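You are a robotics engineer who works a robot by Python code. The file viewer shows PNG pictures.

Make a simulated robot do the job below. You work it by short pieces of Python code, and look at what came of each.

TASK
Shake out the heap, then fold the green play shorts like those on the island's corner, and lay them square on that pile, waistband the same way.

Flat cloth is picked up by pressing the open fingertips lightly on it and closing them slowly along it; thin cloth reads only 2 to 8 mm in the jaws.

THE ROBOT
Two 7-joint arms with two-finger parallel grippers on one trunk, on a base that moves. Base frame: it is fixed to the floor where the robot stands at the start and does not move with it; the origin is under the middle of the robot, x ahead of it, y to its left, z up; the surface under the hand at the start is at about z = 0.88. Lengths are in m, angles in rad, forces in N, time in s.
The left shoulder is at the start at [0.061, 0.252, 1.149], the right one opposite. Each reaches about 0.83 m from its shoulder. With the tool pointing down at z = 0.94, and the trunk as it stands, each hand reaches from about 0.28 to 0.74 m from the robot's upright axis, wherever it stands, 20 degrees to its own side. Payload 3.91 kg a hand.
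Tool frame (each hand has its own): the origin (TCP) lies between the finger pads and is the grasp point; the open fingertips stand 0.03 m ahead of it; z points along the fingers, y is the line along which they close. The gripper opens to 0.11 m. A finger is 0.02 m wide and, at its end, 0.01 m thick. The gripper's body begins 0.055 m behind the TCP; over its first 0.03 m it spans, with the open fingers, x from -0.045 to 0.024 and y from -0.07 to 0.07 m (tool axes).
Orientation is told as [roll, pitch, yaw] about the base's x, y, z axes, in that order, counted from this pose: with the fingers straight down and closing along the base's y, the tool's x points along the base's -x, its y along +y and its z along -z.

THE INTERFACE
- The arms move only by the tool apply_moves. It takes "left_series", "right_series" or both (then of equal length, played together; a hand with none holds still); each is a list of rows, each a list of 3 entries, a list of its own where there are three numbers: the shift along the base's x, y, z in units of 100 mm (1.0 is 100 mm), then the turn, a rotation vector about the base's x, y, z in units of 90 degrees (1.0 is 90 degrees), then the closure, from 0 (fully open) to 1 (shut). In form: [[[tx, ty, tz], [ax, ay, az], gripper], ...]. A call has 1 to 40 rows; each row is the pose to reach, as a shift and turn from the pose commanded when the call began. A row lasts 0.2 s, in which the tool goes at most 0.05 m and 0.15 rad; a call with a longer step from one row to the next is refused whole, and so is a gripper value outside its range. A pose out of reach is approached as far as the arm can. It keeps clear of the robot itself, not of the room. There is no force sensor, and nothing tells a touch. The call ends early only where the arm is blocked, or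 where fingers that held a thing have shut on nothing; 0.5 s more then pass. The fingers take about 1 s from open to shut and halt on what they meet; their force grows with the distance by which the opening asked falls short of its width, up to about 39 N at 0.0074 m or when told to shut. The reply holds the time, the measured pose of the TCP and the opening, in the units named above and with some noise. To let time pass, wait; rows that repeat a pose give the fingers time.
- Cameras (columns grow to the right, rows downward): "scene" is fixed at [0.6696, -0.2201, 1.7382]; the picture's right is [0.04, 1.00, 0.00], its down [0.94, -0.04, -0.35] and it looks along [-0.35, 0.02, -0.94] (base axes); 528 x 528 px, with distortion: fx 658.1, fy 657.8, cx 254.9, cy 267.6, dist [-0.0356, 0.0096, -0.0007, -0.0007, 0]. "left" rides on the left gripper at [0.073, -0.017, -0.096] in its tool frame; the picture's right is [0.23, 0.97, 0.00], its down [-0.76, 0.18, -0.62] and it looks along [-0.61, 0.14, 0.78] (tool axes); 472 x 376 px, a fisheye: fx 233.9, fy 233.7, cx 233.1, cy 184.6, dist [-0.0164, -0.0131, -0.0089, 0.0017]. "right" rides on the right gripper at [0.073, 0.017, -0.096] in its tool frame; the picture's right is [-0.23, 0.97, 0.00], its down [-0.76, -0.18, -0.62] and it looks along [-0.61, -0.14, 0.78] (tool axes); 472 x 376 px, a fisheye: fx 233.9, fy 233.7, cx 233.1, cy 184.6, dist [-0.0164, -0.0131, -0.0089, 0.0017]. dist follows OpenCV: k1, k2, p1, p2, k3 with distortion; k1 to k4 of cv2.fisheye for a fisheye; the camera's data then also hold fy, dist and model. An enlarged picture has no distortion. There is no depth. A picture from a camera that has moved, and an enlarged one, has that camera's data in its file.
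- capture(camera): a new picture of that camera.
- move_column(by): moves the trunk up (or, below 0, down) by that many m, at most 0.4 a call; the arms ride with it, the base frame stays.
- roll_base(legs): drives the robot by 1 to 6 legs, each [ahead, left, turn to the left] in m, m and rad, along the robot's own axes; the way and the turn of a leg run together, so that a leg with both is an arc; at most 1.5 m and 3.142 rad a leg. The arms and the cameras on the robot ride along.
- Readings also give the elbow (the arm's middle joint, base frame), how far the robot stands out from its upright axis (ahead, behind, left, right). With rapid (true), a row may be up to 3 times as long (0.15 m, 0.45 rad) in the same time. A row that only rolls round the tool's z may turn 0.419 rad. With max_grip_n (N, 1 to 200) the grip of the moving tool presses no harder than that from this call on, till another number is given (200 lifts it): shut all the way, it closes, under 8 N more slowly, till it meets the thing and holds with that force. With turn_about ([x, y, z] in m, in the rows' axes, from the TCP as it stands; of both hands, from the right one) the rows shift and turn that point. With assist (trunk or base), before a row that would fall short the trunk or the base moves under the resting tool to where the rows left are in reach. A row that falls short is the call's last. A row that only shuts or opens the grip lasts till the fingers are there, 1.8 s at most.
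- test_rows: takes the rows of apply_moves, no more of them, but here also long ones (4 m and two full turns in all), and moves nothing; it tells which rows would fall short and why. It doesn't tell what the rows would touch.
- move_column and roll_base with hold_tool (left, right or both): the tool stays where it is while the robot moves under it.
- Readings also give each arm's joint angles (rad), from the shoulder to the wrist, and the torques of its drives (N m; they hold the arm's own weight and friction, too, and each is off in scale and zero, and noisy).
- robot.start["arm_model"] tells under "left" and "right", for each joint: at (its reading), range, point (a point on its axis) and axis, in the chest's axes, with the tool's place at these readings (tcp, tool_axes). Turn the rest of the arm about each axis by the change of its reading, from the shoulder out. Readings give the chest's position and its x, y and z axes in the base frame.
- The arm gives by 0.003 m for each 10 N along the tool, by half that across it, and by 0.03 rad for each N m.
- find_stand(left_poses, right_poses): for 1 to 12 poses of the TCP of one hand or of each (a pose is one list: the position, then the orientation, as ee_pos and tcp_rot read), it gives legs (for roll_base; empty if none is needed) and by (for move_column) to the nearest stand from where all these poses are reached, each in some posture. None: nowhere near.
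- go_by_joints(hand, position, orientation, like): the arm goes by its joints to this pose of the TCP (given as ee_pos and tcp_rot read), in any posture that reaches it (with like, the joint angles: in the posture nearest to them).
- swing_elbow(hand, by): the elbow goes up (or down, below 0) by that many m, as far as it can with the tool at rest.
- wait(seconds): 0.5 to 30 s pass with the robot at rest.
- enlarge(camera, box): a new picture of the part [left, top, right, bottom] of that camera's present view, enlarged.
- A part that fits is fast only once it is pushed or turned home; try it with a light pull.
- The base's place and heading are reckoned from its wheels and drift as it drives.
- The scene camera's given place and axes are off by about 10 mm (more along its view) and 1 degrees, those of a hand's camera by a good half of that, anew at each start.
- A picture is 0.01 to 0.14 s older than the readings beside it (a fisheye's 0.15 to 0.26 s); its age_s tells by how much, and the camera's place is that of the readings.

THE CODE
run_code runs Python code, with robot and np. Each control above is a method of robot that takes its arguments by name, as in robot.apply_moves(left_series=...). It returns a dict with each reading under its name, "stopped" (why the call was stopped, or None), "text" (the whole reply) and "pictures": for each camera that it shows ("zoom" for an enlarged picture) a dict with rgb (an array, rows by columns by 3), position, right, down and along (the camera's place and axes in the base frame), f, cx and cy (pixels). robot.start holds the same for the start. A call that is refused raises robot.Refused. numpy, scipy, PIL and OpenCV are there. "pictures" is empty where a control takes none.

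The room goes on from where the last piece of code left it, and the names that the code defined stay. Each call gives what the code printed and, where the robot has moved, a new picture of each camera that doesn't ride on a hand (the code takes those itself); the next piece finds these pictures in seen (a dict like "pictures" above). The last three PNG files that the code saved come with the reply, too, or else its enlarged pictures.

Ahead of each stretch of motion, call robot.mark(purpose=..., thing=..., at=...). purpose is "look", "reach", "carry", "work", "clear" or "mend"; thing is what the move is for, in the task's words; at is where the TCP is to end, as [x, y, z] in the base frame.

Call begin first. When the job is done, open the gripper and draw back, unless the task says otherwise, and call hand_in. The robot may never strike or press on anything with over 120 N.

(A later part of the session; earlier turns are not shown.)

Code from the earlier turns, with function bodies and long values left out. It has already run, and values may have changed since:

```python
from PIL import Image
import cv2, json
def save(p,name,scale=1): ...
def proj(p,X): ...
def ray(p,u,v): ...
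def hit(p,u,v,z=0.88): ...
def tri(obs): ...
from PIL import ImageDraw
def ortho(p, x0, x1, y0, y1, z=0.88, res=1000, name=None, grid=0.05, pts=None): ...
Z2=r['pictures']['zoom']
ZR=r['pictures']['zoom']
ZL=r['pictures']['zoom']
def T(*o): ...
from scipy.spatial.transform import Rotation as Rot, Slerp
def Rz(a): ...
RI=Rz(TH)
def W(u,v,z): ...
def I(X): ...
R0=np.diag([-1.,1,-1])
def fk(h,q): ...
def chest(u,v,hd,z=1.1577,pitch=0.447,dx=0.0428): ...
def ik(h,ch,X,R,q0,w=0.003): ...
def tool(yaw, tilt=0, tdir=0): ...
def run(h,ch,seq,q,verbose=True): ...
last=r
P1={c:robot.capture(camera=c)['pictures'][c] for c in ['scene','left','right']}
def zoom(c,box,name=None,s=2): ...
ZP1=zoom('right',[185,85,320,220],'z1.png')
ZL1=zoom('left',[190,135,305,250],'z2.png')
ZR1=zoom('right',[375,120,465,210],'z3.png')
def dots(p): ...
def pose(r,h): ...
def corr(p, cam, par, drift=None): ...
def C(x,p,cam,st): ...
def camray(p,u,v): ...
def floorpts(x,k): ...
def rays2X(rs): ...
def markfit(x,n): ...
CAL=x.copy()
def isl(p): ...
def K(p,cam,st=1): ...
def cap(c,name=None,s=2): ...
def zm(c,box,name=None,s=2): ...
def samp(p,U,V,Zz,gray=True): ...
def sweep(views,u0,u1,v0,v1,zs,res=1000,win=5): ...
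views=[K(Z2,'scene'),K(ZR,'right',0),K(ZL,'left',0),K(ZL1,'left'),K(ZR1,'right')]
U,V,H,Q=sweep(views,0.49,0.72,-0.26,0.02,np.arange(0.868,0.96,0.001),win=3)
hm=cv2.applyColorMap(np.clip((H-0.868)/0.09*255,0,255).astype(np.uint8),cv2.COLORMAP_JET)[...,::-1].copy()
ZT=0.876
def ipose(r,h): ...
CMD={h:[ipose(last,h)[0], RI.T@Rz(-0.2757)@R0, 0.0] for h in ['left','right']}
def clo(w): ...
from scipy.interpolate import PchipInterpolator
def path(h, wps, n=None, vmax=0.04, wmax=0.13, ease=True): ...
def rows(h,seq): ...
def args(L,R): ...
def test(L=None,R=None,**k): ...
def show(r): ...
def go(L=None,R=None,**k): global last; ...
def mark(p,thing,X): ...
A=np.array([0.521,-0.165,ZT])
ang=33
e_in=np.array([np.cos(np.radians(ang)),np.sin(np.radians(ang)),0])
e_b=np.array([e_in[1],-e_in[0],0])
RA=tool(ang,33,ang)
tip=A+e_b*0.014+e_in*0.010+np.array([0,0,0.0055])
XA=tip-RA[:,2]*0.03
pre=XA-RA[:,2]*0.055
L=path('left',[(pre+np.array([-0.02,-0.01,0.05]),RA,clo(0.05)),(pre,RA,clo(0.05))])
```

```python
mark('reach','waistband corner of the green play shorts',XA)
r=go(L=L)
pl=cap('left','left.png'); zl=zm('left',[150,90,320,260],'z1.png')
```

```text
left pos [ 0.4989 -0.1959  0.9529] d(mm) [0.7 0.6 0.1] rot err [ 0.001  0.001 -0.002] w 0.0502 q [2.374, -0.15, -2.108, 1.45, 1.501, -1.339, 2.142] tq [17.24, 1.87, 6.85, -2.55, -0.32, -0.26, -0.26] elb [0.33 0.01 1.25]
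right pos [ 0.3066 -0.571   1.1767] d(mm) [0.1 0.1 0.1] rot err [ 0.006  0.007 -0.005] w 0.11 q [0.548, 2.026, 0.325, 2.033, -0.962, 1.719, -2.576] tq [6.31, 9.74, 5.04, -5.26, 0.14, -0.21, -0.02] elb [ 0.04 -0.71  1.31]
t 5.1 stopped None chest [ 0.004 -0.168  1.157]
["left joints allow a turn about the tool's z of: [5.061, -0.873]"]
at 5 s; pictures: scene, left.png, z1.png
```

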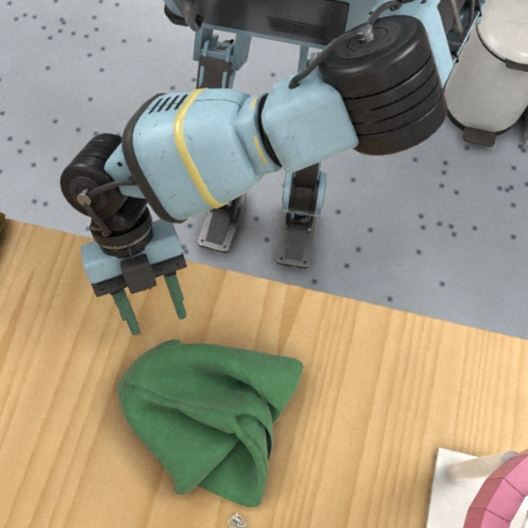

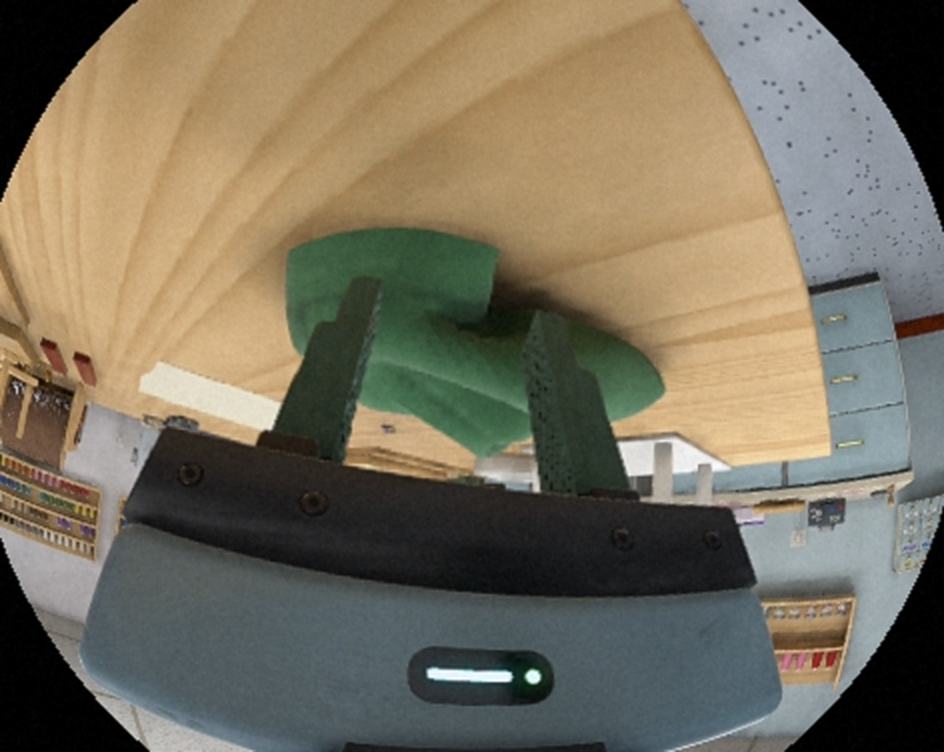

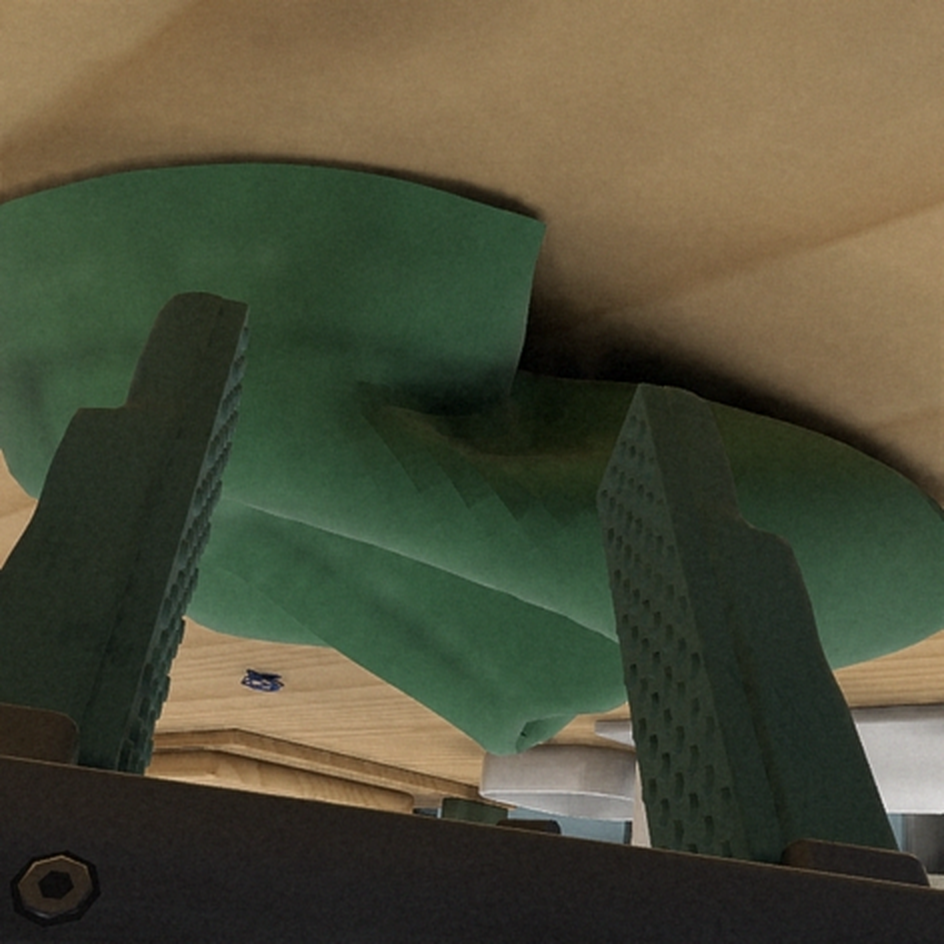

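```python
def TT(*o):
    X,e=tri([(p,u/2-.25,v/2-.25) for p,u,v in o]); return np.round(X,4),e
kZL1=K(ZL1,'left'); kZR1=K(ZR1,'right'); kZR=K(ZR,'right',0); kZ2=K(Z2,'scene')
print(TT((zl,545,222),(kZL1,321,181),(kZR1,278,412),(kZ2,385,147)))
print('apex',TT((zl,360,385),(kZL1,255,298),(kZR,240,327),(kZR1,275,487)))
for u,v in [(545,222),(450,195),(380,173),(260,163),(130,172),(10,200)]: print(np.round(hit(zl,u/2,v/2,ZT+0.003),4))
# side edge: intersect rays of this view with the plane of the edge as seen from the earlier left view
d1=ray(kZL1,321/2,181/2); d2=ray(kZL1,374/2,296/2); n=np.cross(d1,d2)
for u,v in [(545,222),(530,290),(524,335),(515,372)]:
    d=ray(zl,u/2,v/2); t=(kZL1['position']-zl['position'])@n/(d@n); print('edge',np.round(zl['position']+t*d,4))
def overlay(p,polys,name,s=2):
    im=Image.fromarray(p['rgb']); im=im.resize((im.width*s,im.height*s),Image.LANCZOS); d=ImageDraw.Draw(im)
    for poly,c in polys:
        uv=(proj(p,np.array(poly))+0.25)*s; d.line([tuple(a) for a in uv],fill=c,width=2)
    im.save(name)
def tips(X,R,w):
    return [[X+R@np.array([a,s*(w/2+b),0.03]) for a,b in [(-.01,0),(.01,0),(.01,.01),(-.01,.01),(-.01,0)]] for s in (-1,1)]
overlay(zl,[(t,'red') for t in tips(XA,RA,0.05)]+[(t,'yellow') for t in tips(*CMD['left'][:2],0.05)],'z1.png')
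```

```text
(array([ 0.5207, -0.1641,  0.8802]), [array([ -1.9, -11.1]), array([0.7, 3.6]), array([ 3.5, -0.1]), array([-0.9, -1.2])])
apex (array([ 0.5435, -0.1791,  0.9108]), [array([-4.1, -8.1]), array([-1. ,  1.1]), array([ 1.3, -1.5]), array([3.5, 0.7])])
[ 0.5256 -0.1578  0.879 ]
[ 0.5332 -0.1727  0.879 ]
[ 0.5382 -0.1836  0.879 ]
[ 0.5524 -0.1973  0.879 ]
[ 0.573  -0.2097  0.879 ]
[ 0.5994 -0.2193  0.879 ]
edge [ 0.521  -0.1623  0.8833]
edge [ 0.5316 -0.1537  0.8879]
edge [ 0.5372 -0.1485  0.8925]
edge [ 0.5444 -0.1427  0.8952]
at 5 s; pictures: z1.png
```

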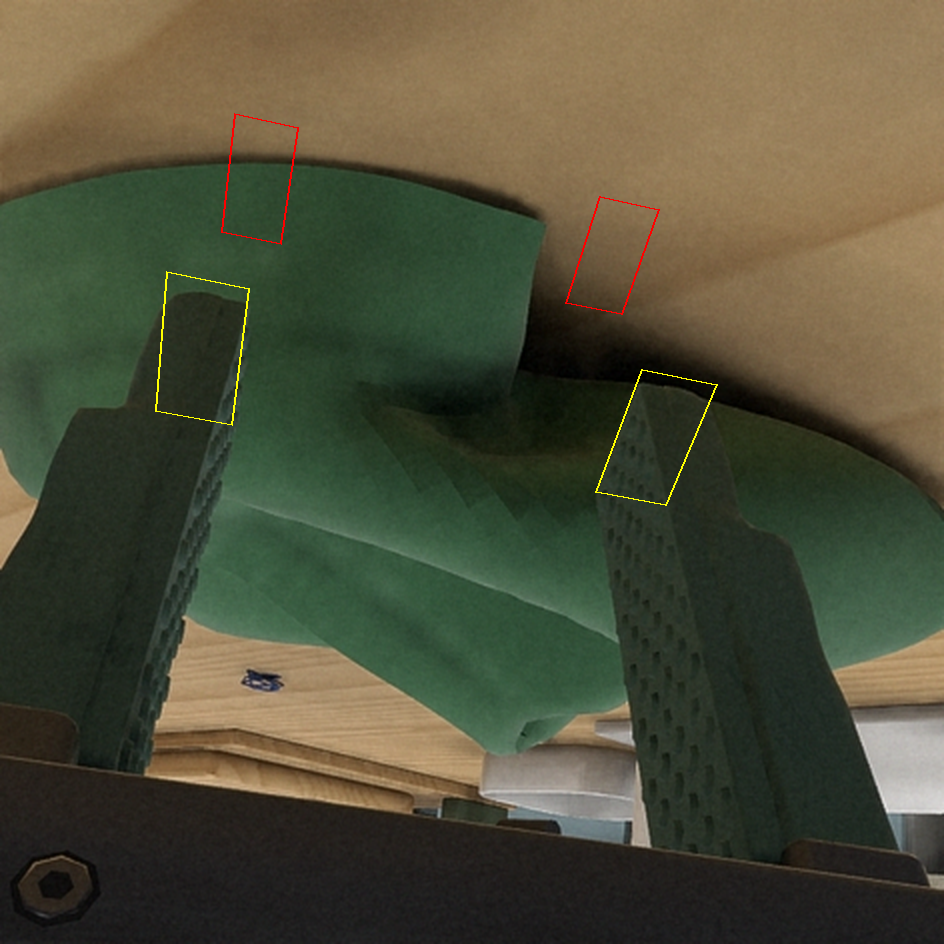

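```python
zr2=zm('right',[395,130,440,175]); 
zs2=zm('scene',[120,310,220,410])
def enh(p,g=0.6,k=1):
    a=p['rgb'].astype(np.float32)/255; a=a**g
    b=cv2.GaussianBlur(a,(0,0),1.2); bg=cv2.GaussianBlur(a,(0,0),15); return Image.fromarray((np.clip(b+k*(b-bg),0,1)*255).astype(np.uint8))
enh(zr2,0.8,2).resize((944,944),Image.LANCZOS).save('z2.png'); enh(zl,0.6,2).resize((944,944),Image.LANCZOS).save('z1.png'); enh(zs2,0.8,2).resize((1056,1056),Image.LANCZOS).save('z3.png')
print(zl['position'],kZL1['position'],kZR1['position'],kZR['position'],K(ZL,'left',0)['position'])
```

```text
[ 0.40612208 -0.27443197  0.99172065] [ 0.24073702 -0.22517313  1.33624616] [ 0.23907199 -0.55503089  1.26773159] [ 0.37393209 -0.29644136  1.2678289 ] [0.28366179 0.02126734 1.33594982]
at 5 s; pictures: z2.png, z1.png, z3.png
```

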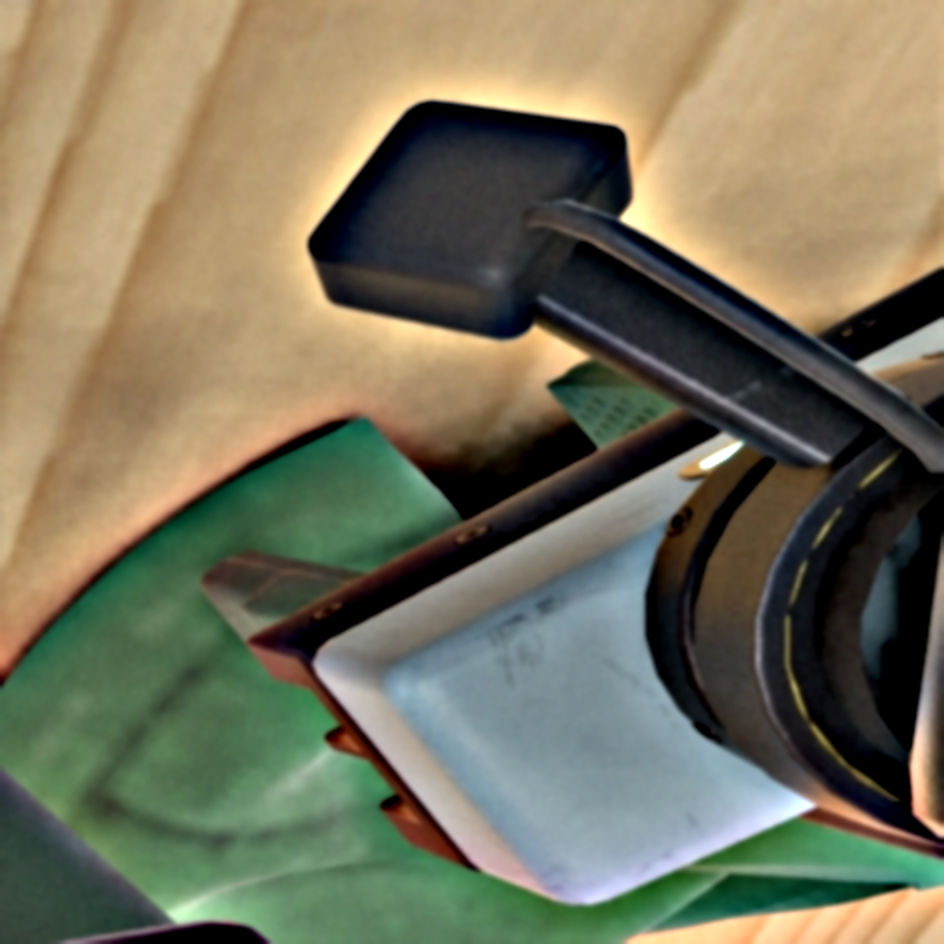

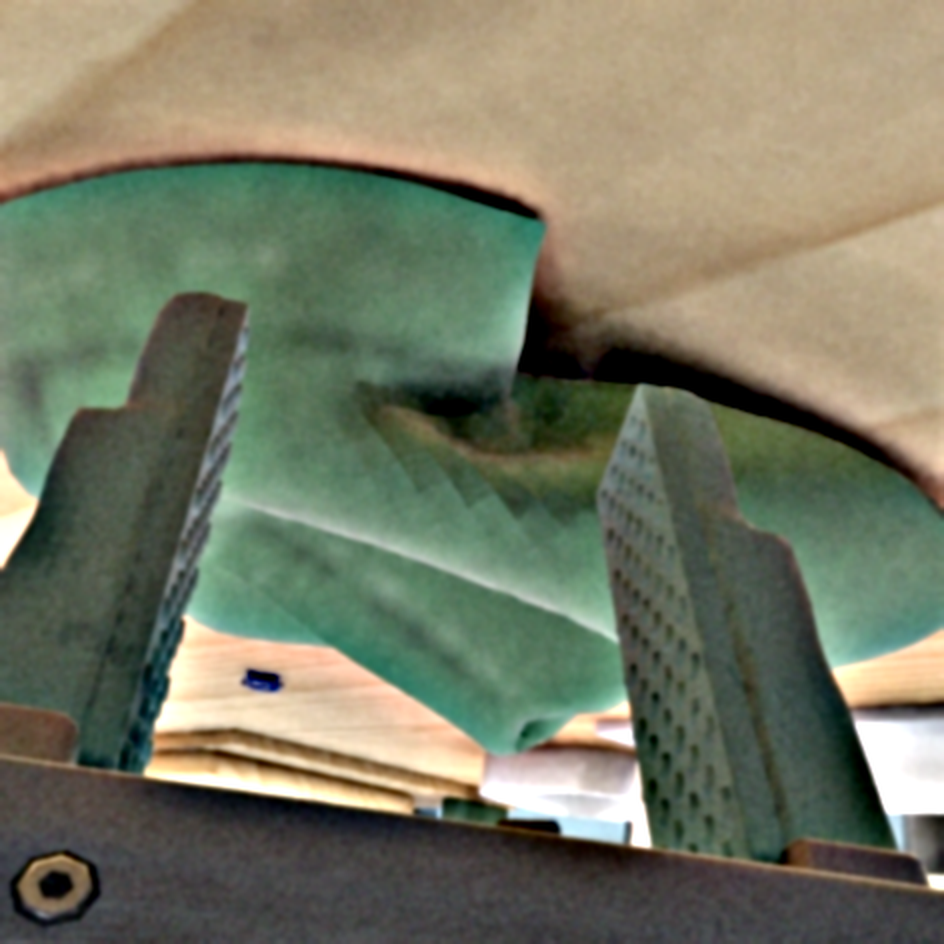

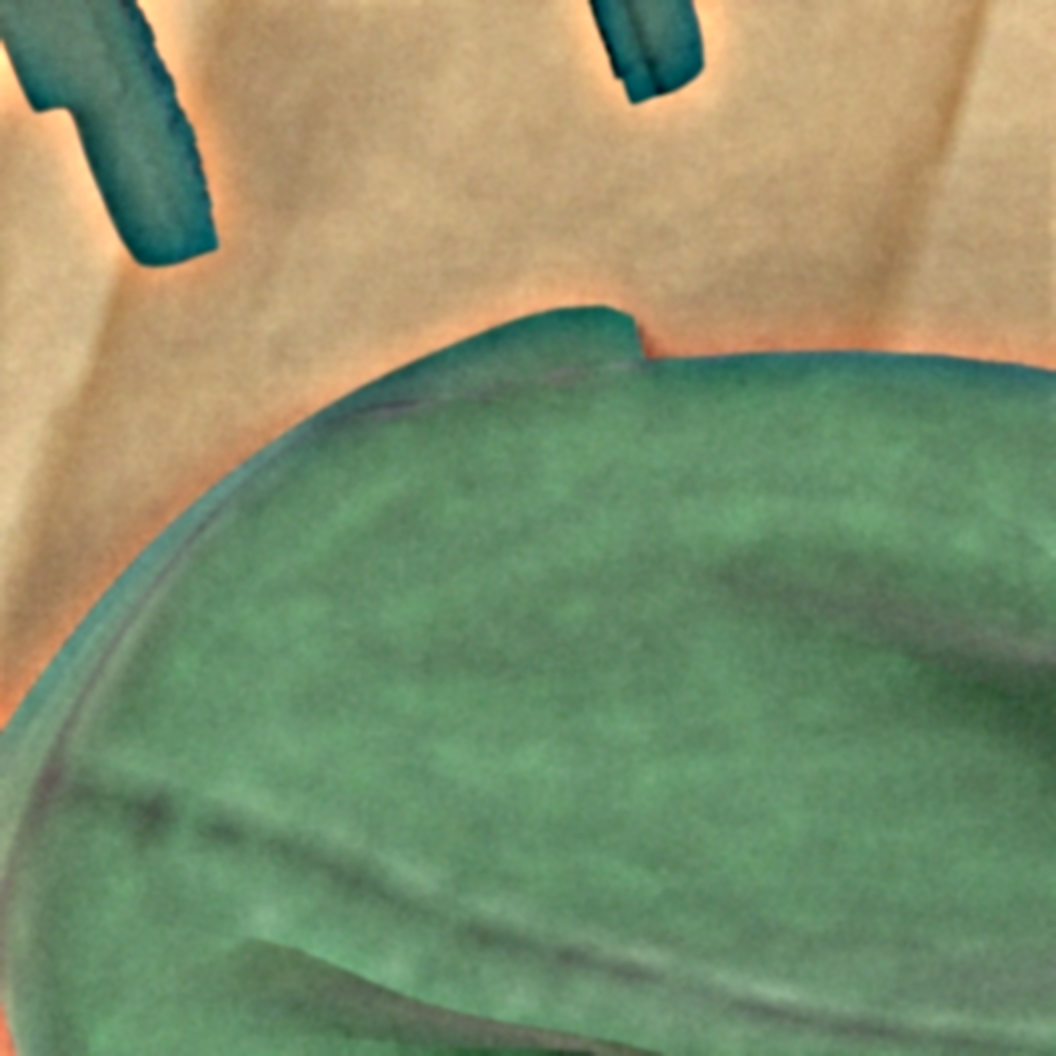

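```python
kZL=K(ZL,'left',0)
print('junction',TT((zl,30,370),(zr2,100,805),(zs2,55,770)))
def plane(p,a,b):
    n=np.cross(ray(p,a[0]/2,a[1]/2),ray(p,b[0]/2,b[1]/2)); return n/np.linalg.norm(n)
Ns=np.array([plane(kZL,(413,238),(446,333)),plane(kZL1,(322,184),(374,296)),plane(kZR,(287,214),(340,310)),plane(kZR1,(280,414),(333,472)),plane(zl,(545,224),(517,365))])
u_,s_,vt=np.linalg.svd(Ns); print(s_,vt[-1])
print('fingers seen by scene',[np.round(proj(zs2,CMD['left'][0]+CMD['left'][1]@np.array([a,s*0.025,0.03]))*2) for s in (-1,1) for a in (-.01,.01)])
print(TT((zr2,360,415),(zs2,632,315),(kZL,413,235),(kZL1,321,181)))
```

```text
junction (array([ 0.5968, -0.2111,  0.9086]), [array([-4.9, -3.6]), array([ 6.4, -1.5]), array([-1.4,  3.1])])
[2.14919355 0.61712808 0.01095607] [0.72805225 0.60121108 0.32937084]
fingers seen by scene [array([230., 225.]), array([204., 120.]), array([633.,  86.]), array([600., -15.])]
(array([ 0.5204, -0.1645,  0.8773]), [array([ 0.3, -2.6]), array([-2.1, -0.6]), array([-0.1,  1.4]), array([0.3, 0.5])])
at 5 s; pictures: none, as the robot has not moved
```

```python
A=np.array([0.5225,-0.161,0.879]); ang=31
e_in=np.array([np.cos(np.radians(ang)),np.sin(np.radians(ang)),0]); e_b=np.array([e_in[1],-e_in[0],0])
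RA=tool(ang,22,ang)
tip=A+e_b*0.013+e_in*0.014+np.array([0,0,0.0037])
XA=tip-RA[:,2]*0.03
mark('reach','waistband corner of the green play shorts',XA)
L=path('left',[(XA-RA[:,2]*0.02,RA,clo(0.044)),(XA,RA,clo(0.044))],n=6)
r=go(L=L)
zl2=zm('left',[150,90,320,260],'z1.png')
```

```text
left pos [ 0.5315 -0.1714  0.9153] d(mm) [-0.1 -0.7  4.8] rot err [-0.004 -0.01  -0.004] w 0.0443 q [2.255, -0.044, -2.094, 1.335, 1.548, -1.223, 1.913] tq [14.03, -0.31, 4.27, -0.32, 0.3, -0.1, -0.19] elb [0.34 0.05 1.21]
right pos [ 0.3061 -0.571   1.1762] d(mm) [-0.5  0.2 -0.4] rot err [ 0.006  0.007 -0.005] w 0.11 q [0.546, 2.025, 0.323, 2.033, -0.962, 1.717, -2.576] tq [7.15, 10.28, 5.61, -5.78, 0.21, -0.07, -0.01] elb [ 0.04 -0.71  1.3 ]
t 6.8 stopped None chest [ 0.003 -0.168  1.157]
["left joints allow a turn about the tool's z of: [4.887, -1.047]"]
at 7 s; pictures: scene, z1.png
```

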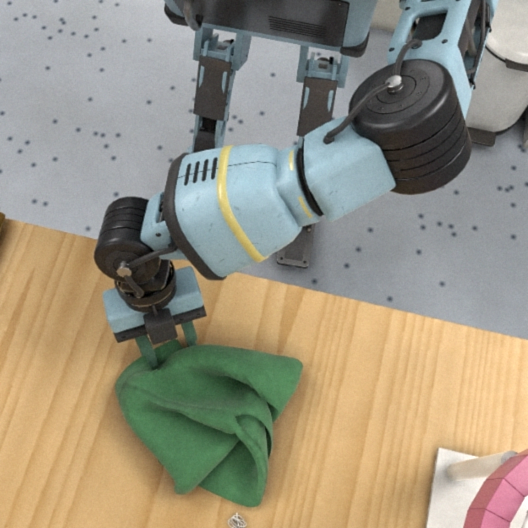

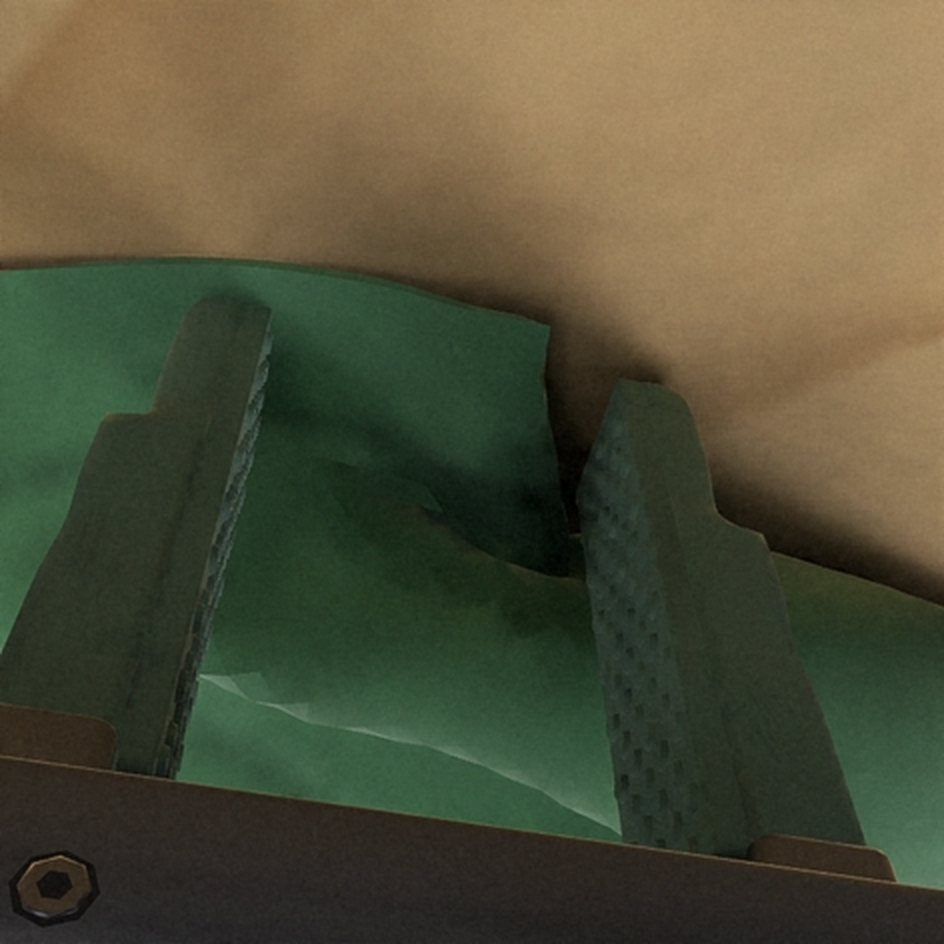

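```python
XA2=XA+np.array([0,0,0.002])
L=[(XA2,RA,clo(w)) for w in (0.040,0.034,0.028,0.022,0.018)]
r=go(L=L)
zl2=zm('left',[150,90,320,260],'z1.png')
```

```text
left pos [ 0.5324 -0.1714  0.9156] d(mm) [ 0.9 -0.7  3.1] rot err [ 0.    -0.008 -0.009] w 0.0174 q [2.255, -0.045, -2.093, 1.33, 1.55, -1.229, 1.904] tq [16.09, -0.51, 5.42, -0.68, 0.19, -0.4, -0.14] elb [0.34 0.05 1.21]
right pos [ 0.3064 -0.5709  1.1766] d(mm) [-0.2  0.3  0. ] rot err [ 0.006  0.007 -0.005] w 0.11 q [0.548, 2.026, 0.325, 2.032, -0.962, 1.719, -2.576] tq [6.19, 10.27, 5.1, -5.32, 0.13, -0.19, -0.01] elb [ 0.04 -0.71  1.3 ]
t 12.9 stopped None chest [ 0.003 -0.168  1.157]
["left joints allow a turn about the tool's z of: [4.887, -1.047]"]
at 13 s; pictures: scene, z1.png
```

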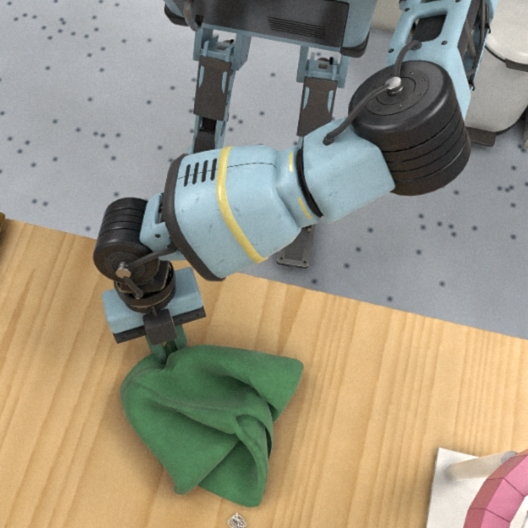

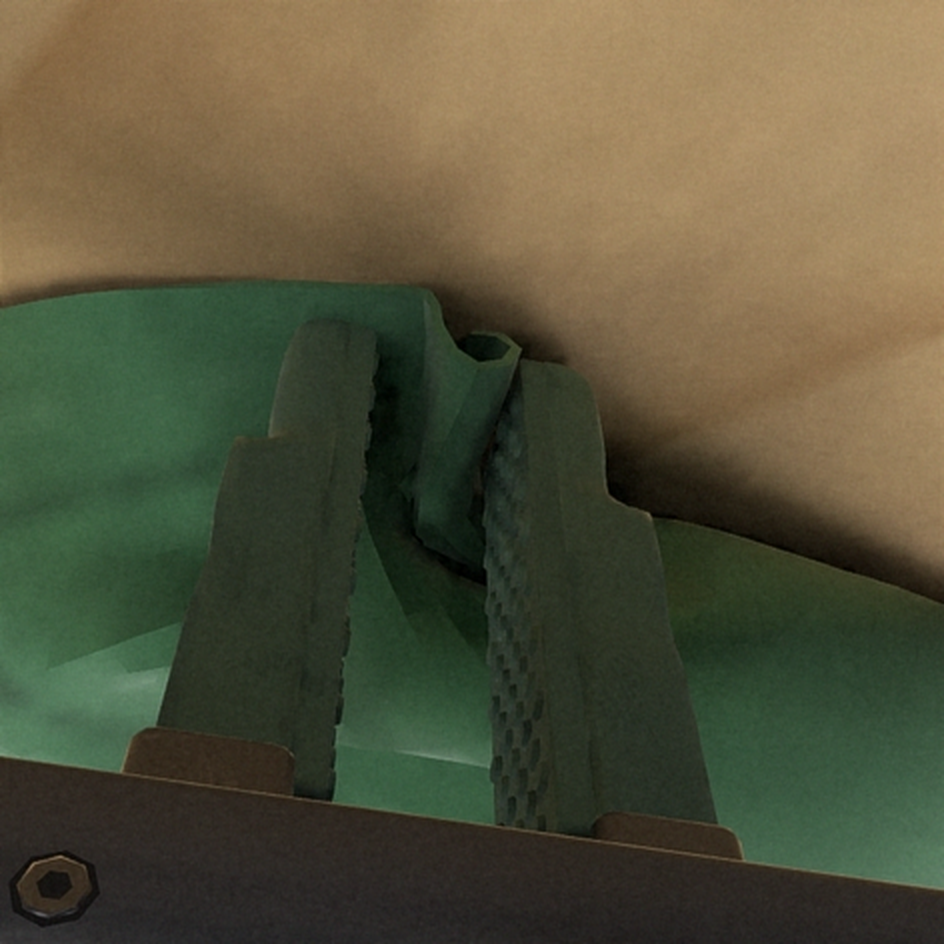

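```python
r=go(L=[(XA2,RA,clo(0.010)),(XA2,RA,1.0)])
zl2=zm('left',[150,90,320,260],'z1.png')
top=(np.array([0.47,-0.06,1.37]),tool(0,45,0),1.0)
Ll=path('left',[((0.505,-0.175,0.99),tool(25,22,25),1),((0.475,-0.12,1.18),tool(10,30,10),1),top]); print(len(Ll))
test(L=Ll)
for y in (-90,60,45):
    print('yaw',y)
    seq=[((0.45,-0.33,1.22),tool(y,50,90 if y<0 else y),0),((0.47,-0.2,1.18),tool(y,50,90 if y<0 else y),0),((0.47,-0.29,1.30),tool(y,35,20),1),((0.62,-0.29,1.2),tool(y,35,0),1),((0.37,-0.29,0.91),tool(y,35,0),1)]
    test(R=[(np.array(a),b,c) for a,b,c in seq])
```

```text
left pos [ 0.5326 -0.1711  0.9157] d(mm) [ 1.1 -0.4  3.2] rot err [-0.001 -0.006 -0.009] w 0.0034 q [2.253, -0.044, -2.093, 1.33, 1.55, -1.229, 1.902] tq [16.06, -0.02, 5.66, -1.75, 0.13, -0.26, -0.19] elb [0.34 0.05 1.21]
right pos [ 0.3062 -0.5708  1.1767] d(mm) [-0.3  0.3  0.1] rot err [ 0.005  0.005 -0.005] w 0.11 q [0.548, 2.026, 0.325, 2.032, -0.962, 1.719, -2.576] tq [6.46, 10.28, 5.08, -5.33, 0.16, -0.19, 0.02] elb [ 0.04 -0.71  1.3 ]
t 14.0 stopped None chest [ 0.003 -0.168  1.157]
["left joints allow a turn about the tool's z of: [4.887, -1.047]"]
15
every row is in reach
yaw -90
right hand would fall short: row 4, 5 (row 4: joint 2 at its end (1 is at the shoulder); short by 0.135 m and 0.175 rad; another posture of the arm reaches the last pose; with assist the robot looks for a place from which the rows are in reach)
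yaw 60
right hand would fall short: row 1, 2, 4, 5 (row 1: joint 1, 7 at its end (1 is at the shoulder); short by 0.01 m and 0.052 rad; another posture of the arm reaches the last pose; with assist the robot looks for a place from which the rows are in reach)
yaw 45
right hand would fall short: row 2, 4, 5 (row 2: the arm would meet the other arm; short by 0.03 m and 0.0 rad; another posture of the arm reaches the last pose; with assist the robot looks for a place from which the rows are in reach)
at 14 s; pictures: scene, z1.png
```

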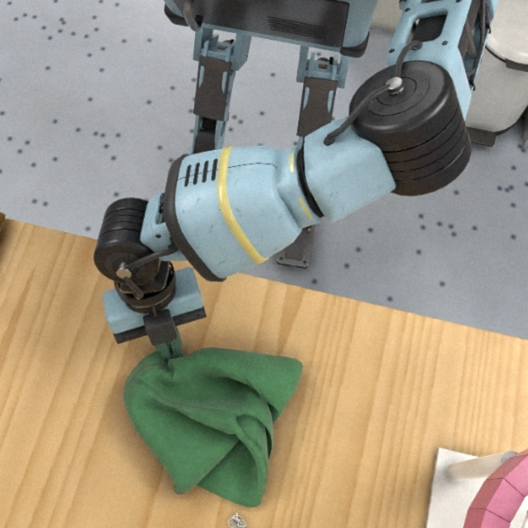

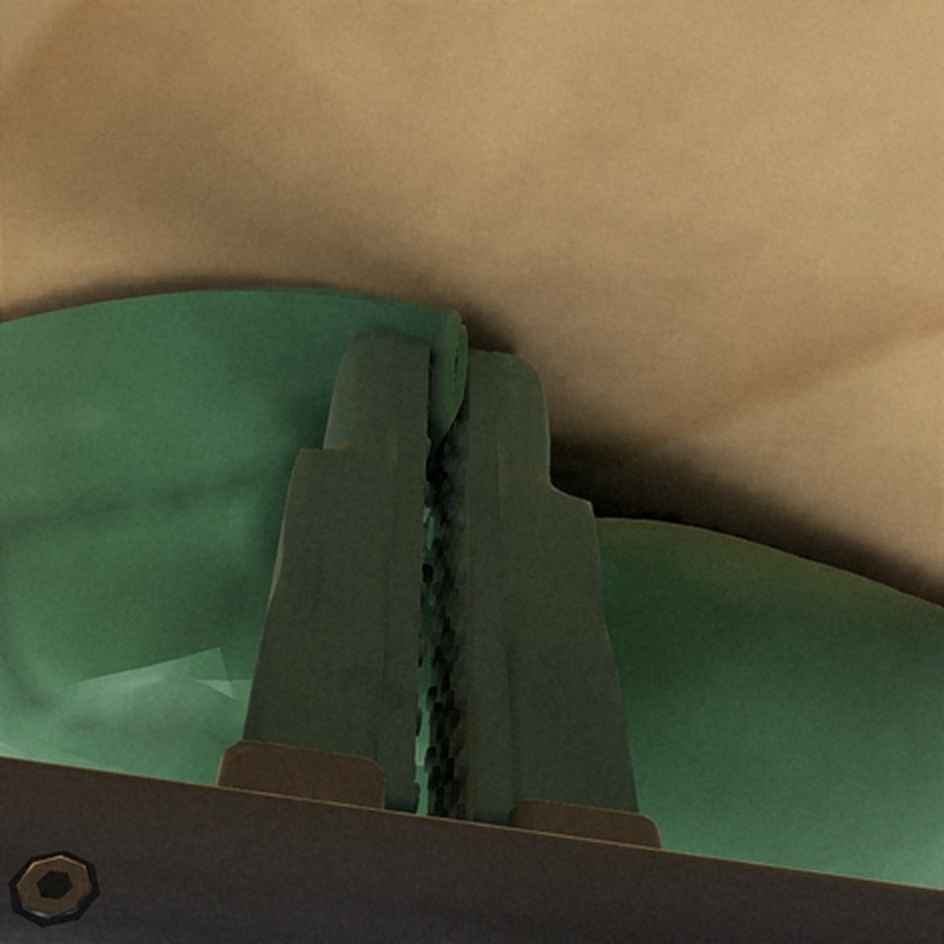

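```python
mark('work','heap: lift it by the waistband to shake it out',top[0])
Ll=path('left',[((0.505,-0.175,0.99),tool(25,22,25),1),((0.475,-0.12,1.18),tool(10,30,10),1),top],n=19)
r=go(L=Ll)
pl=cap('left','left.png'); pr=cap('right','right.png')
```

```text
left pos [ 0.4706 -0.0592  1.3702] d(mm) [0.6 0.8 0.2] rot err [ 0.005  0.001 -0.   ] w 0.0034 q [2.779, 0.435, -1.45, 1.555, 1.55, -1.676, 1.105] tq [14.38, -1.17, 7.5, -3.14, -0.78, 0.48, -0.18] elb [0.24 0.2  1.37]
right pos [ 0.3069 -0.5709  1.1768] d(mm) [0.4 0.2 0.2] rot err [ 0.005  0.007 -0.005] w 0.11 q [0.548, 2.026, 0.325, 2.032, -0.962, 1.719, -2.576] tq [6.91, 10.46, 5.13, -5.23, 0.19, -0.17, -0.04] elb [ 0.04 -0.71  1.3 ]
t 18.4 stopped None chest [ 0.004 -0.168  1.157]
["left joints allow a turn about the tool's z of: [4.014, -1.92]"]
at 20 s; pictures: scene, left.png, right.png
```

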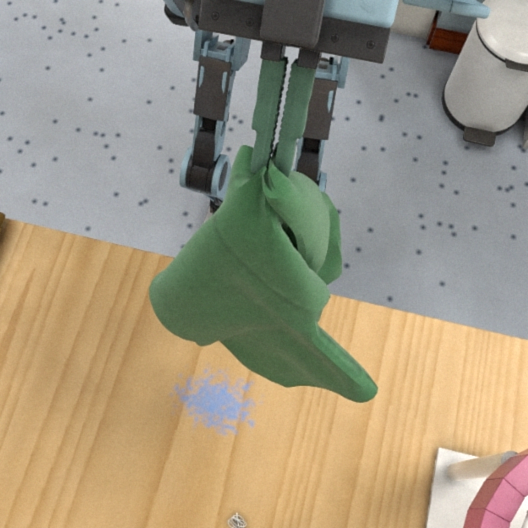

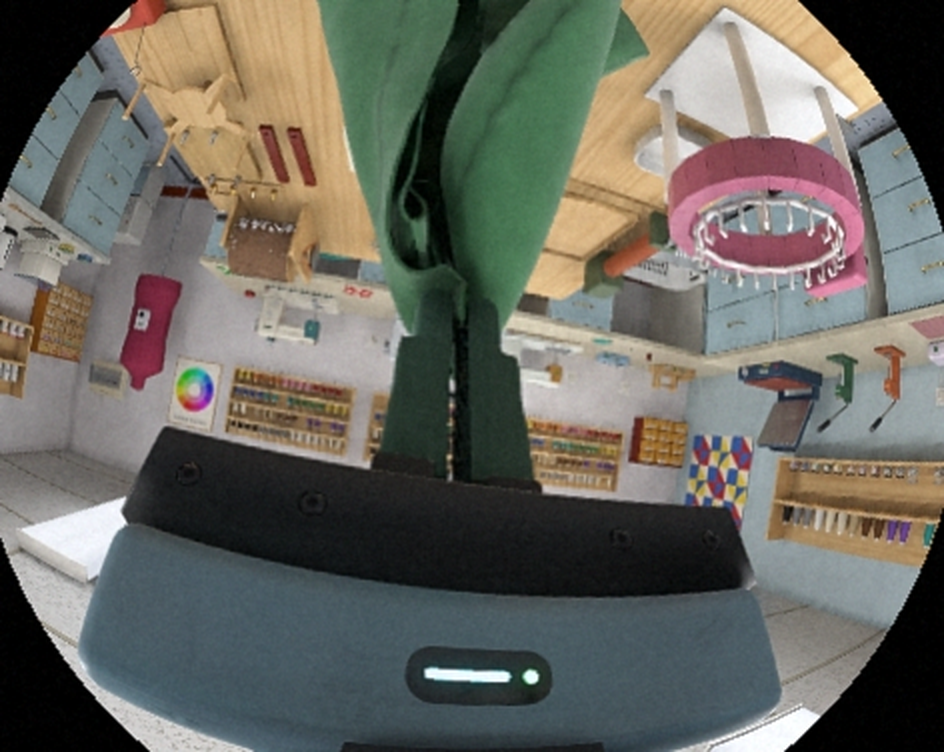

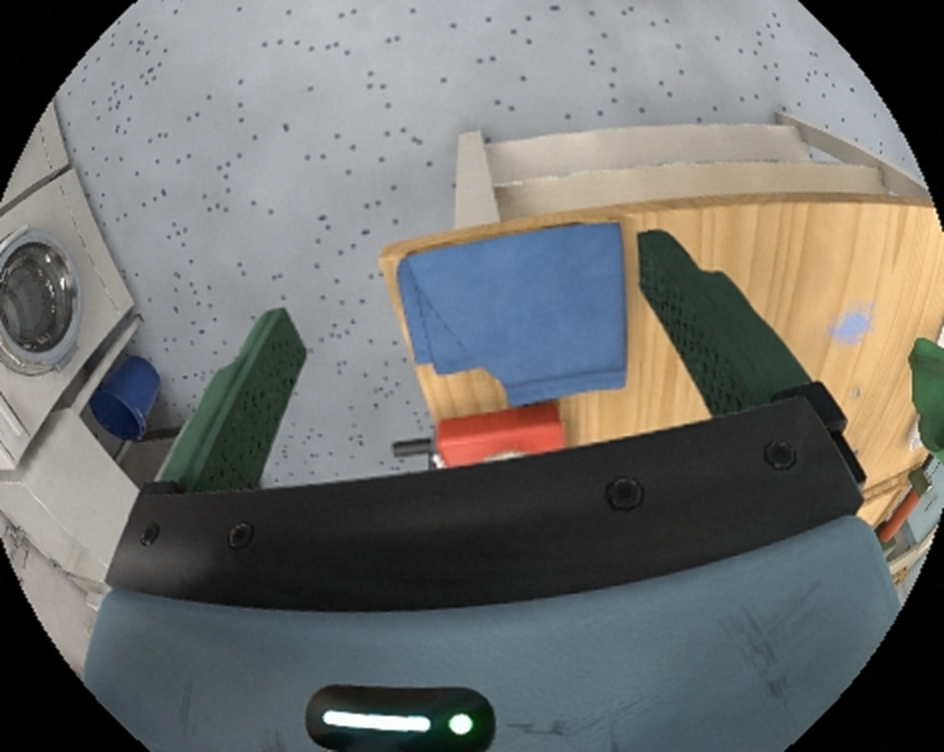

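```python
zs=zm('scene',[130,130,400,410],'z1.png'); zl=zm('left',[140,0,340,200],'z2.png'); zr=zm('right',[400,140,472,260],'z3.png')
```

```text
at 23 s; pictures: z1.png, z2.png, z3.png
```

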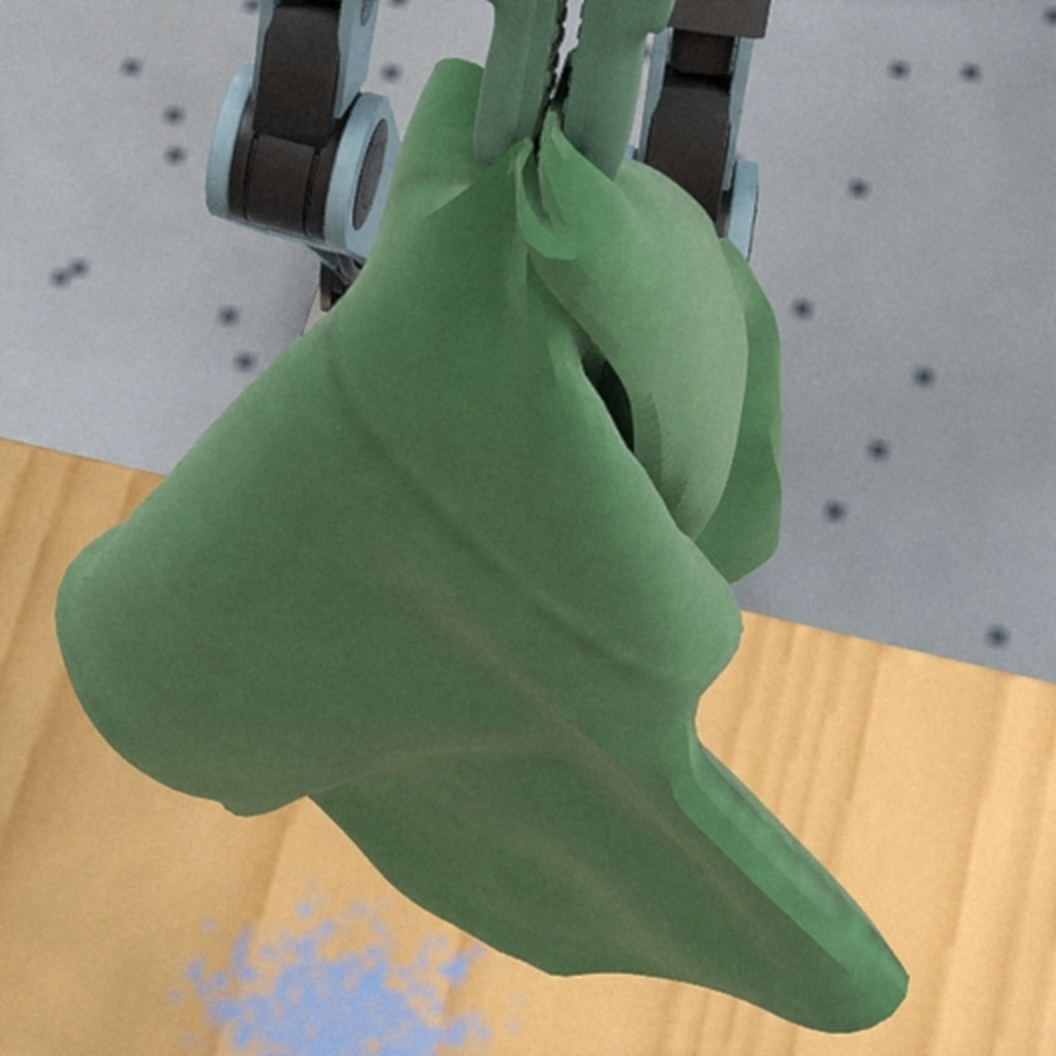

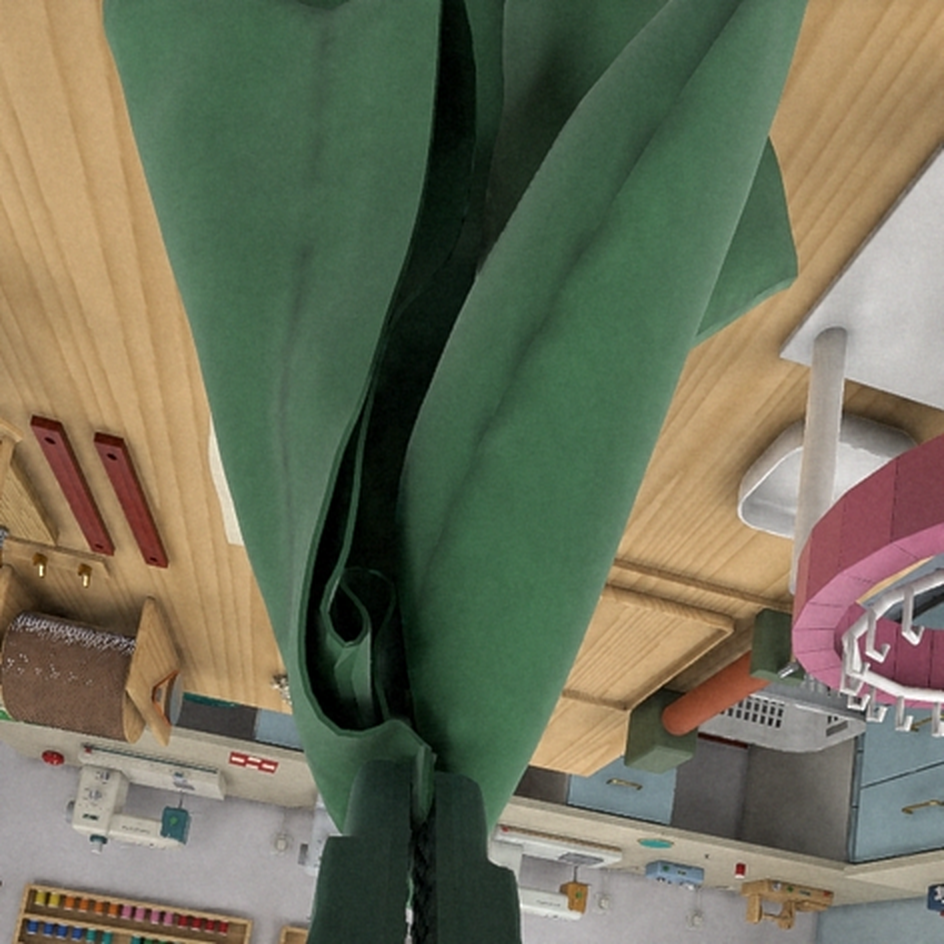

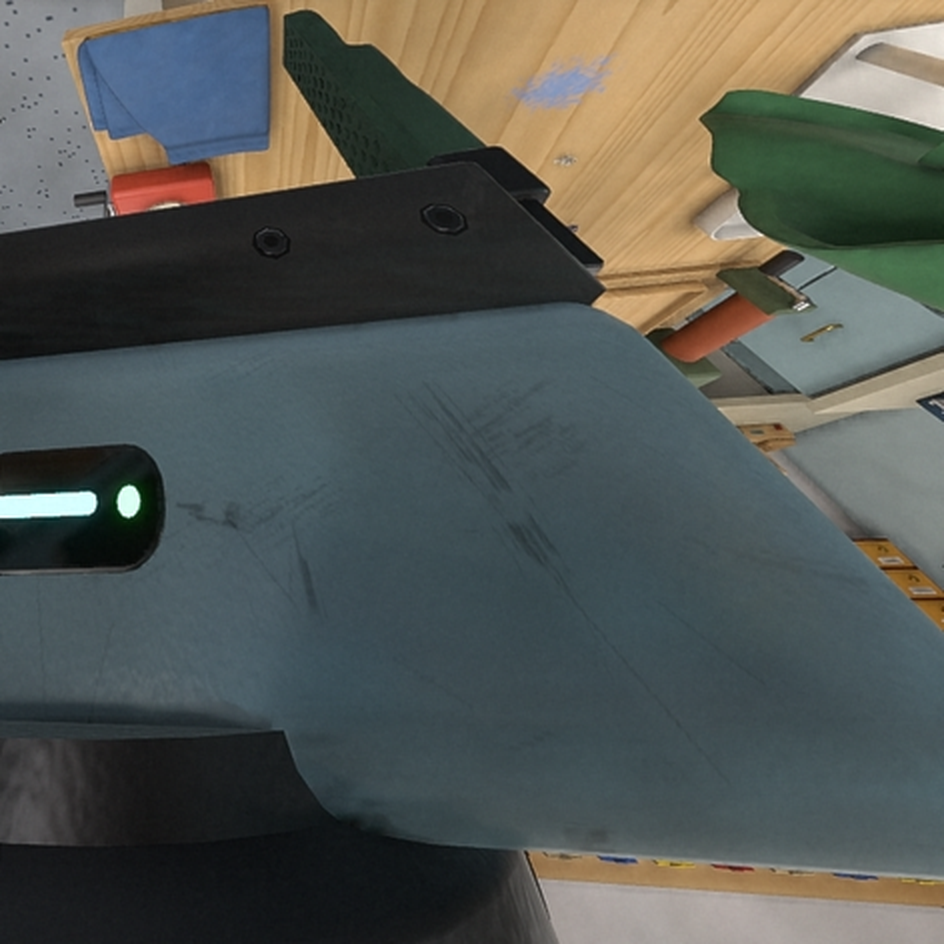

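```python
def ichest(r):
    ax=np.array(r['chest axes']); return RI.T@np.array(r['chest position']), RI.T@ax.T
ch=ichest(last); print(np.round(ch[1],3))
x_,R_,_=fk('right',last['right_joint angles']); print(ch[1]@x_+ch[0])
seq=[('view',(0.40,-0.28,1.2),tool(-110,80,70)),('B',(0.45,-0.08,1.12),tool(-130,80,50)),('mid',(0.47,-0.2,1.22),tool(-100,55,60)),('up',(0.47,-0.29,1.30),tool(-90,35,10)),('far',(0.62,-0.29,1.2),tool(-90,35,0)),('lay',(0.37,-0.29,0.91),tool(-90,35,0))]
for q0 in [np.array([0.6,0.8,-0.5,1.8,-1.5,1.0,-0.5]),np.array([1.5,0.8,-1.2,1.8,-2.0,1.0,-0.5]),np.array([0.3,1.4,0,2.0,-1.,1.0,-0.5]),np.array([1.5,0.8,-1.2,1.8,1.2,-1.0,2.5])]:
    print(q0); run('right',ch,seq,q0)
```

```text
[[ 0.901 -0.012  0.433]
 [ 0.011  1.     0.005]
 [-0.433  0.     0.901]]
[ 0.30720947 -0.57082703  1.17707935]
[ 0.6  0.8 -0.5  1.8 -1.5  1.  -0.5]
   right view [ 1.29  0.73 -0.31  2.27 -1.56  1.03 -0.01] err 0.000 0.00 elbow [ 0.24 -0.63  1.  ]
   right B [ 1.21  0.07 -0.75  2.13 -2.76  1.17  0.35] err 0.000 0.00 elbow [ 0.27 -0.42  0.92]
   right mid [ 1.68  0.26 -0.47  1.92 -1.96  1.68 -0.15] err 0.000 0.00 elbow [ 0.34 -0.49  1.06]
   right up [ 2.31  0.45 -0.96  1.69 -1.77  1.98 -0.42] err 0.000 0.00 elbow [ 0.32 -0.54  1.26]
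   right far [ 2.19  0.35 -1.18  1.31 -2.04  1.68 -0.71] err 0.000 0.00 elbow [ 0.34 -0.51  1.21]
   right lay [ 1.58  0.66 -1.47  2.42 -2.55  1.78  0.05] err 0.000 0.00 elbow [ 0.28 -0.6   1.03]
[ 1.5  0.8 -1.2  1.8 -2.   1.  -0.5]
   right view [ 1.54  1.03 -0.7   2.27 -1.4   0.68 -0.06] err 0.000 0.00 elbow [ 0.21 -0.69  1.08]
   right B [ 1.35  0.2  -0.88  2.13 -2.75  1.09  0.55] err 0.000 0.00 elbow [ 0.3  -0.46  0.96]
   right mid [ 1.75  0.37 -0.6   1.92 -1.87  1.55 -0.11] err 0.000 0.00 elbow [ 0.34 -0.52  1.09]
   right up [ 2.31  0.45 -0.96  1.69 -1.77  1.98 -0.42] err 0.000 0.00 elbow [ 0.32 -0.54  1.26]
   right far [ 2.19  0.35 -1.18  1.31 -2.04  1.68 -0.71] err 0.000 0.00 elbow [ 0.34 -0.51  1.21]
   right lay [ 1.58  0.66 -1.47  2.42 -2.55  1.78  0.05] err 0.000 0.00 elbow [ 0.28 -0.6   1.03]
[ 0.3  1.4  0.   2.  -1.   1.  -0.5]
   right view [ 1.31  0.78 -0.35  2.27 -1.54  0.98 -0.02] err 0.000 0.00 elbow [ 0.23 -0.64  1.01]
   right B [ 1.23  0.09 -0.76  2.13 -2.75  1.16  0.38] err 0.000 0.00 elbow [ 0.28 -0.43  0.93]
   right mid [ 1.69  0.27 -0.49  1.92 -1.94  1.66 -0.15] err 0.000 0.00 elbow [ 0.34 -0.49  1.07]
   right up [ 2.31  0.45 -0.96  1.69 -1.77  1.98 -0.42] err 0.000 0.00 elbow [ 0.32 -0.54  1.26]
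   right far [ 2.19  0.35 -1.18  1.31 -2.04  1.68 -0.71] err 0.000 0.00 elbow [ 0.34 -0.51  1.21]
   right lay [ 1.58  0.66 -1.47  2.42 -2.55  1.78  0.05] err 0.000 0.00 elbow [ 0.28 -0.6   1.03]
[ 1.5  0.8 -1.2  1.8  1.2 -1.   2.5]
   right view [ 1.89  1.15 -1.13  2.27  1.92 -0.47  2.97] err 0.000 0.00 elbow [ 0.19 -0.71  1.14]
   right B [ 0.93 -0.33 -0.46  2.13  0.3  -1.35  2.97] err 0.000 0.00 elbow [ 0.19 -0.3   0.89]
   right mid [ 1.57 -0.04 -0.21  1.92  0.92 -1.98  2.81] err 0.000 0.00 elbow [ 0.34 -0.4   1.03]
   right up [ 2.31  0.45 -0.96  1.69  1.37 -1.98  2.72] err 0.000 0.00 elbow [ 0.32 -0.54  1.26]
   right far [ 2.19  0.35 -1.17  1.31  1.1  -1.68  2.43] err 0.000 0.00 elbow [ 0.34 -0.51  1.21]
   right lay [ 1.3   0.6  -1.19  2.42  0.47 -1.91  2.97] err 0.000 0.00 elbow [ 0.25 -0.58  0.97]
at 23 s; pictures: none, as the robot has not moved
```

```python
Xv=np.array([0.40,-0.28,1.2]); Rv=tool(-110,80,70)
qv,e,er,pts=ik('right',ch,Xv,Rv,np.array([1.5,1.0,-0.7,2.27,-1.4,0.7,-0.06])); q0=np.array(last['right_joint angles'])
for t in np.linspace(0,1,7):
    x_,R_,p_=fk('right',q0+t*(qv-q0)); print(np.round(ch[1]@x_+ch[0],2),np.round(ch[1]@p_[3]+ch[0],2))
def rpy(R): return [float(a) for a in Rot.from_matrix(RI@R@R0.T).as_euler('xyz')]
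def goj(h,X,R,like=None):
    global last
    k={} if like is None else {'like':[float(a) for a in like]}
    r=robot.go_by_joints(hand=h,position=[float(a) for a in RI@np.array(X)],orientation=rpy(R),**k); last=r
    CMD[h]=[np.array(X,float),R,CMD[h][2]]; show(r); return r
mark('reach','other waistband corner of the green play shorts',Xv)
r=goj('right',Xv,Rv,qv)
pr=cap('right','right.png')
```

```text
[ 0.31 -0.57  1.18] [ 0.04 -0.71  1.31]
[ 0.33 -0.57  1.15] [ 0.03 -0.74  1.25]
[ 0.36 -0.54  1.13] [ 0.04 -0.75  1.2 ]
[ 0.39 -0.5   1.12] [ 0.07 -0.75  1.15]
[ 0.41 -0.44  1.14] [ 0.11 -0.74  1.11]
[ 0.42 -0.36  1.16] [ 0.15 -0.72  1.08]
[ 0.4  -0.28  1.2 ] [ 0.21 -0.69  1.08]
left pos [ 0.4705 -0.0595  1.3699] d(mm) [ 0.5  0.5 -0.1] rot err [ 0.005  0.001 -0.002] w 0.0034 q [2.787, 0.436, -1.464, 1.555, 1.559, -1.667, 1.105] tq [14.77, -1.03, 7.74, -3.73, -0.7, 0.39, -0.23] elb [0.24 0.2  1.37]
right pos [ 0.3998 -0.2803  1.2003] d(mm) [-0.2 -0.3  0.3] rot err [-0.003 -0.001  0.002] w 0.11 q [2.576, 1.171, -1.904, 2.272, -0.628, 0.232, -0.677] tq [11.42, -5.01, 6.15, -3.72, 0.25, -1.07, -0.01] elb [ 0.17 -0.71  1.22]
t 27.5 stopped None chest [ 0.004 -0.168  1.158]
at 28 s; pictures: scene, right.png
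```

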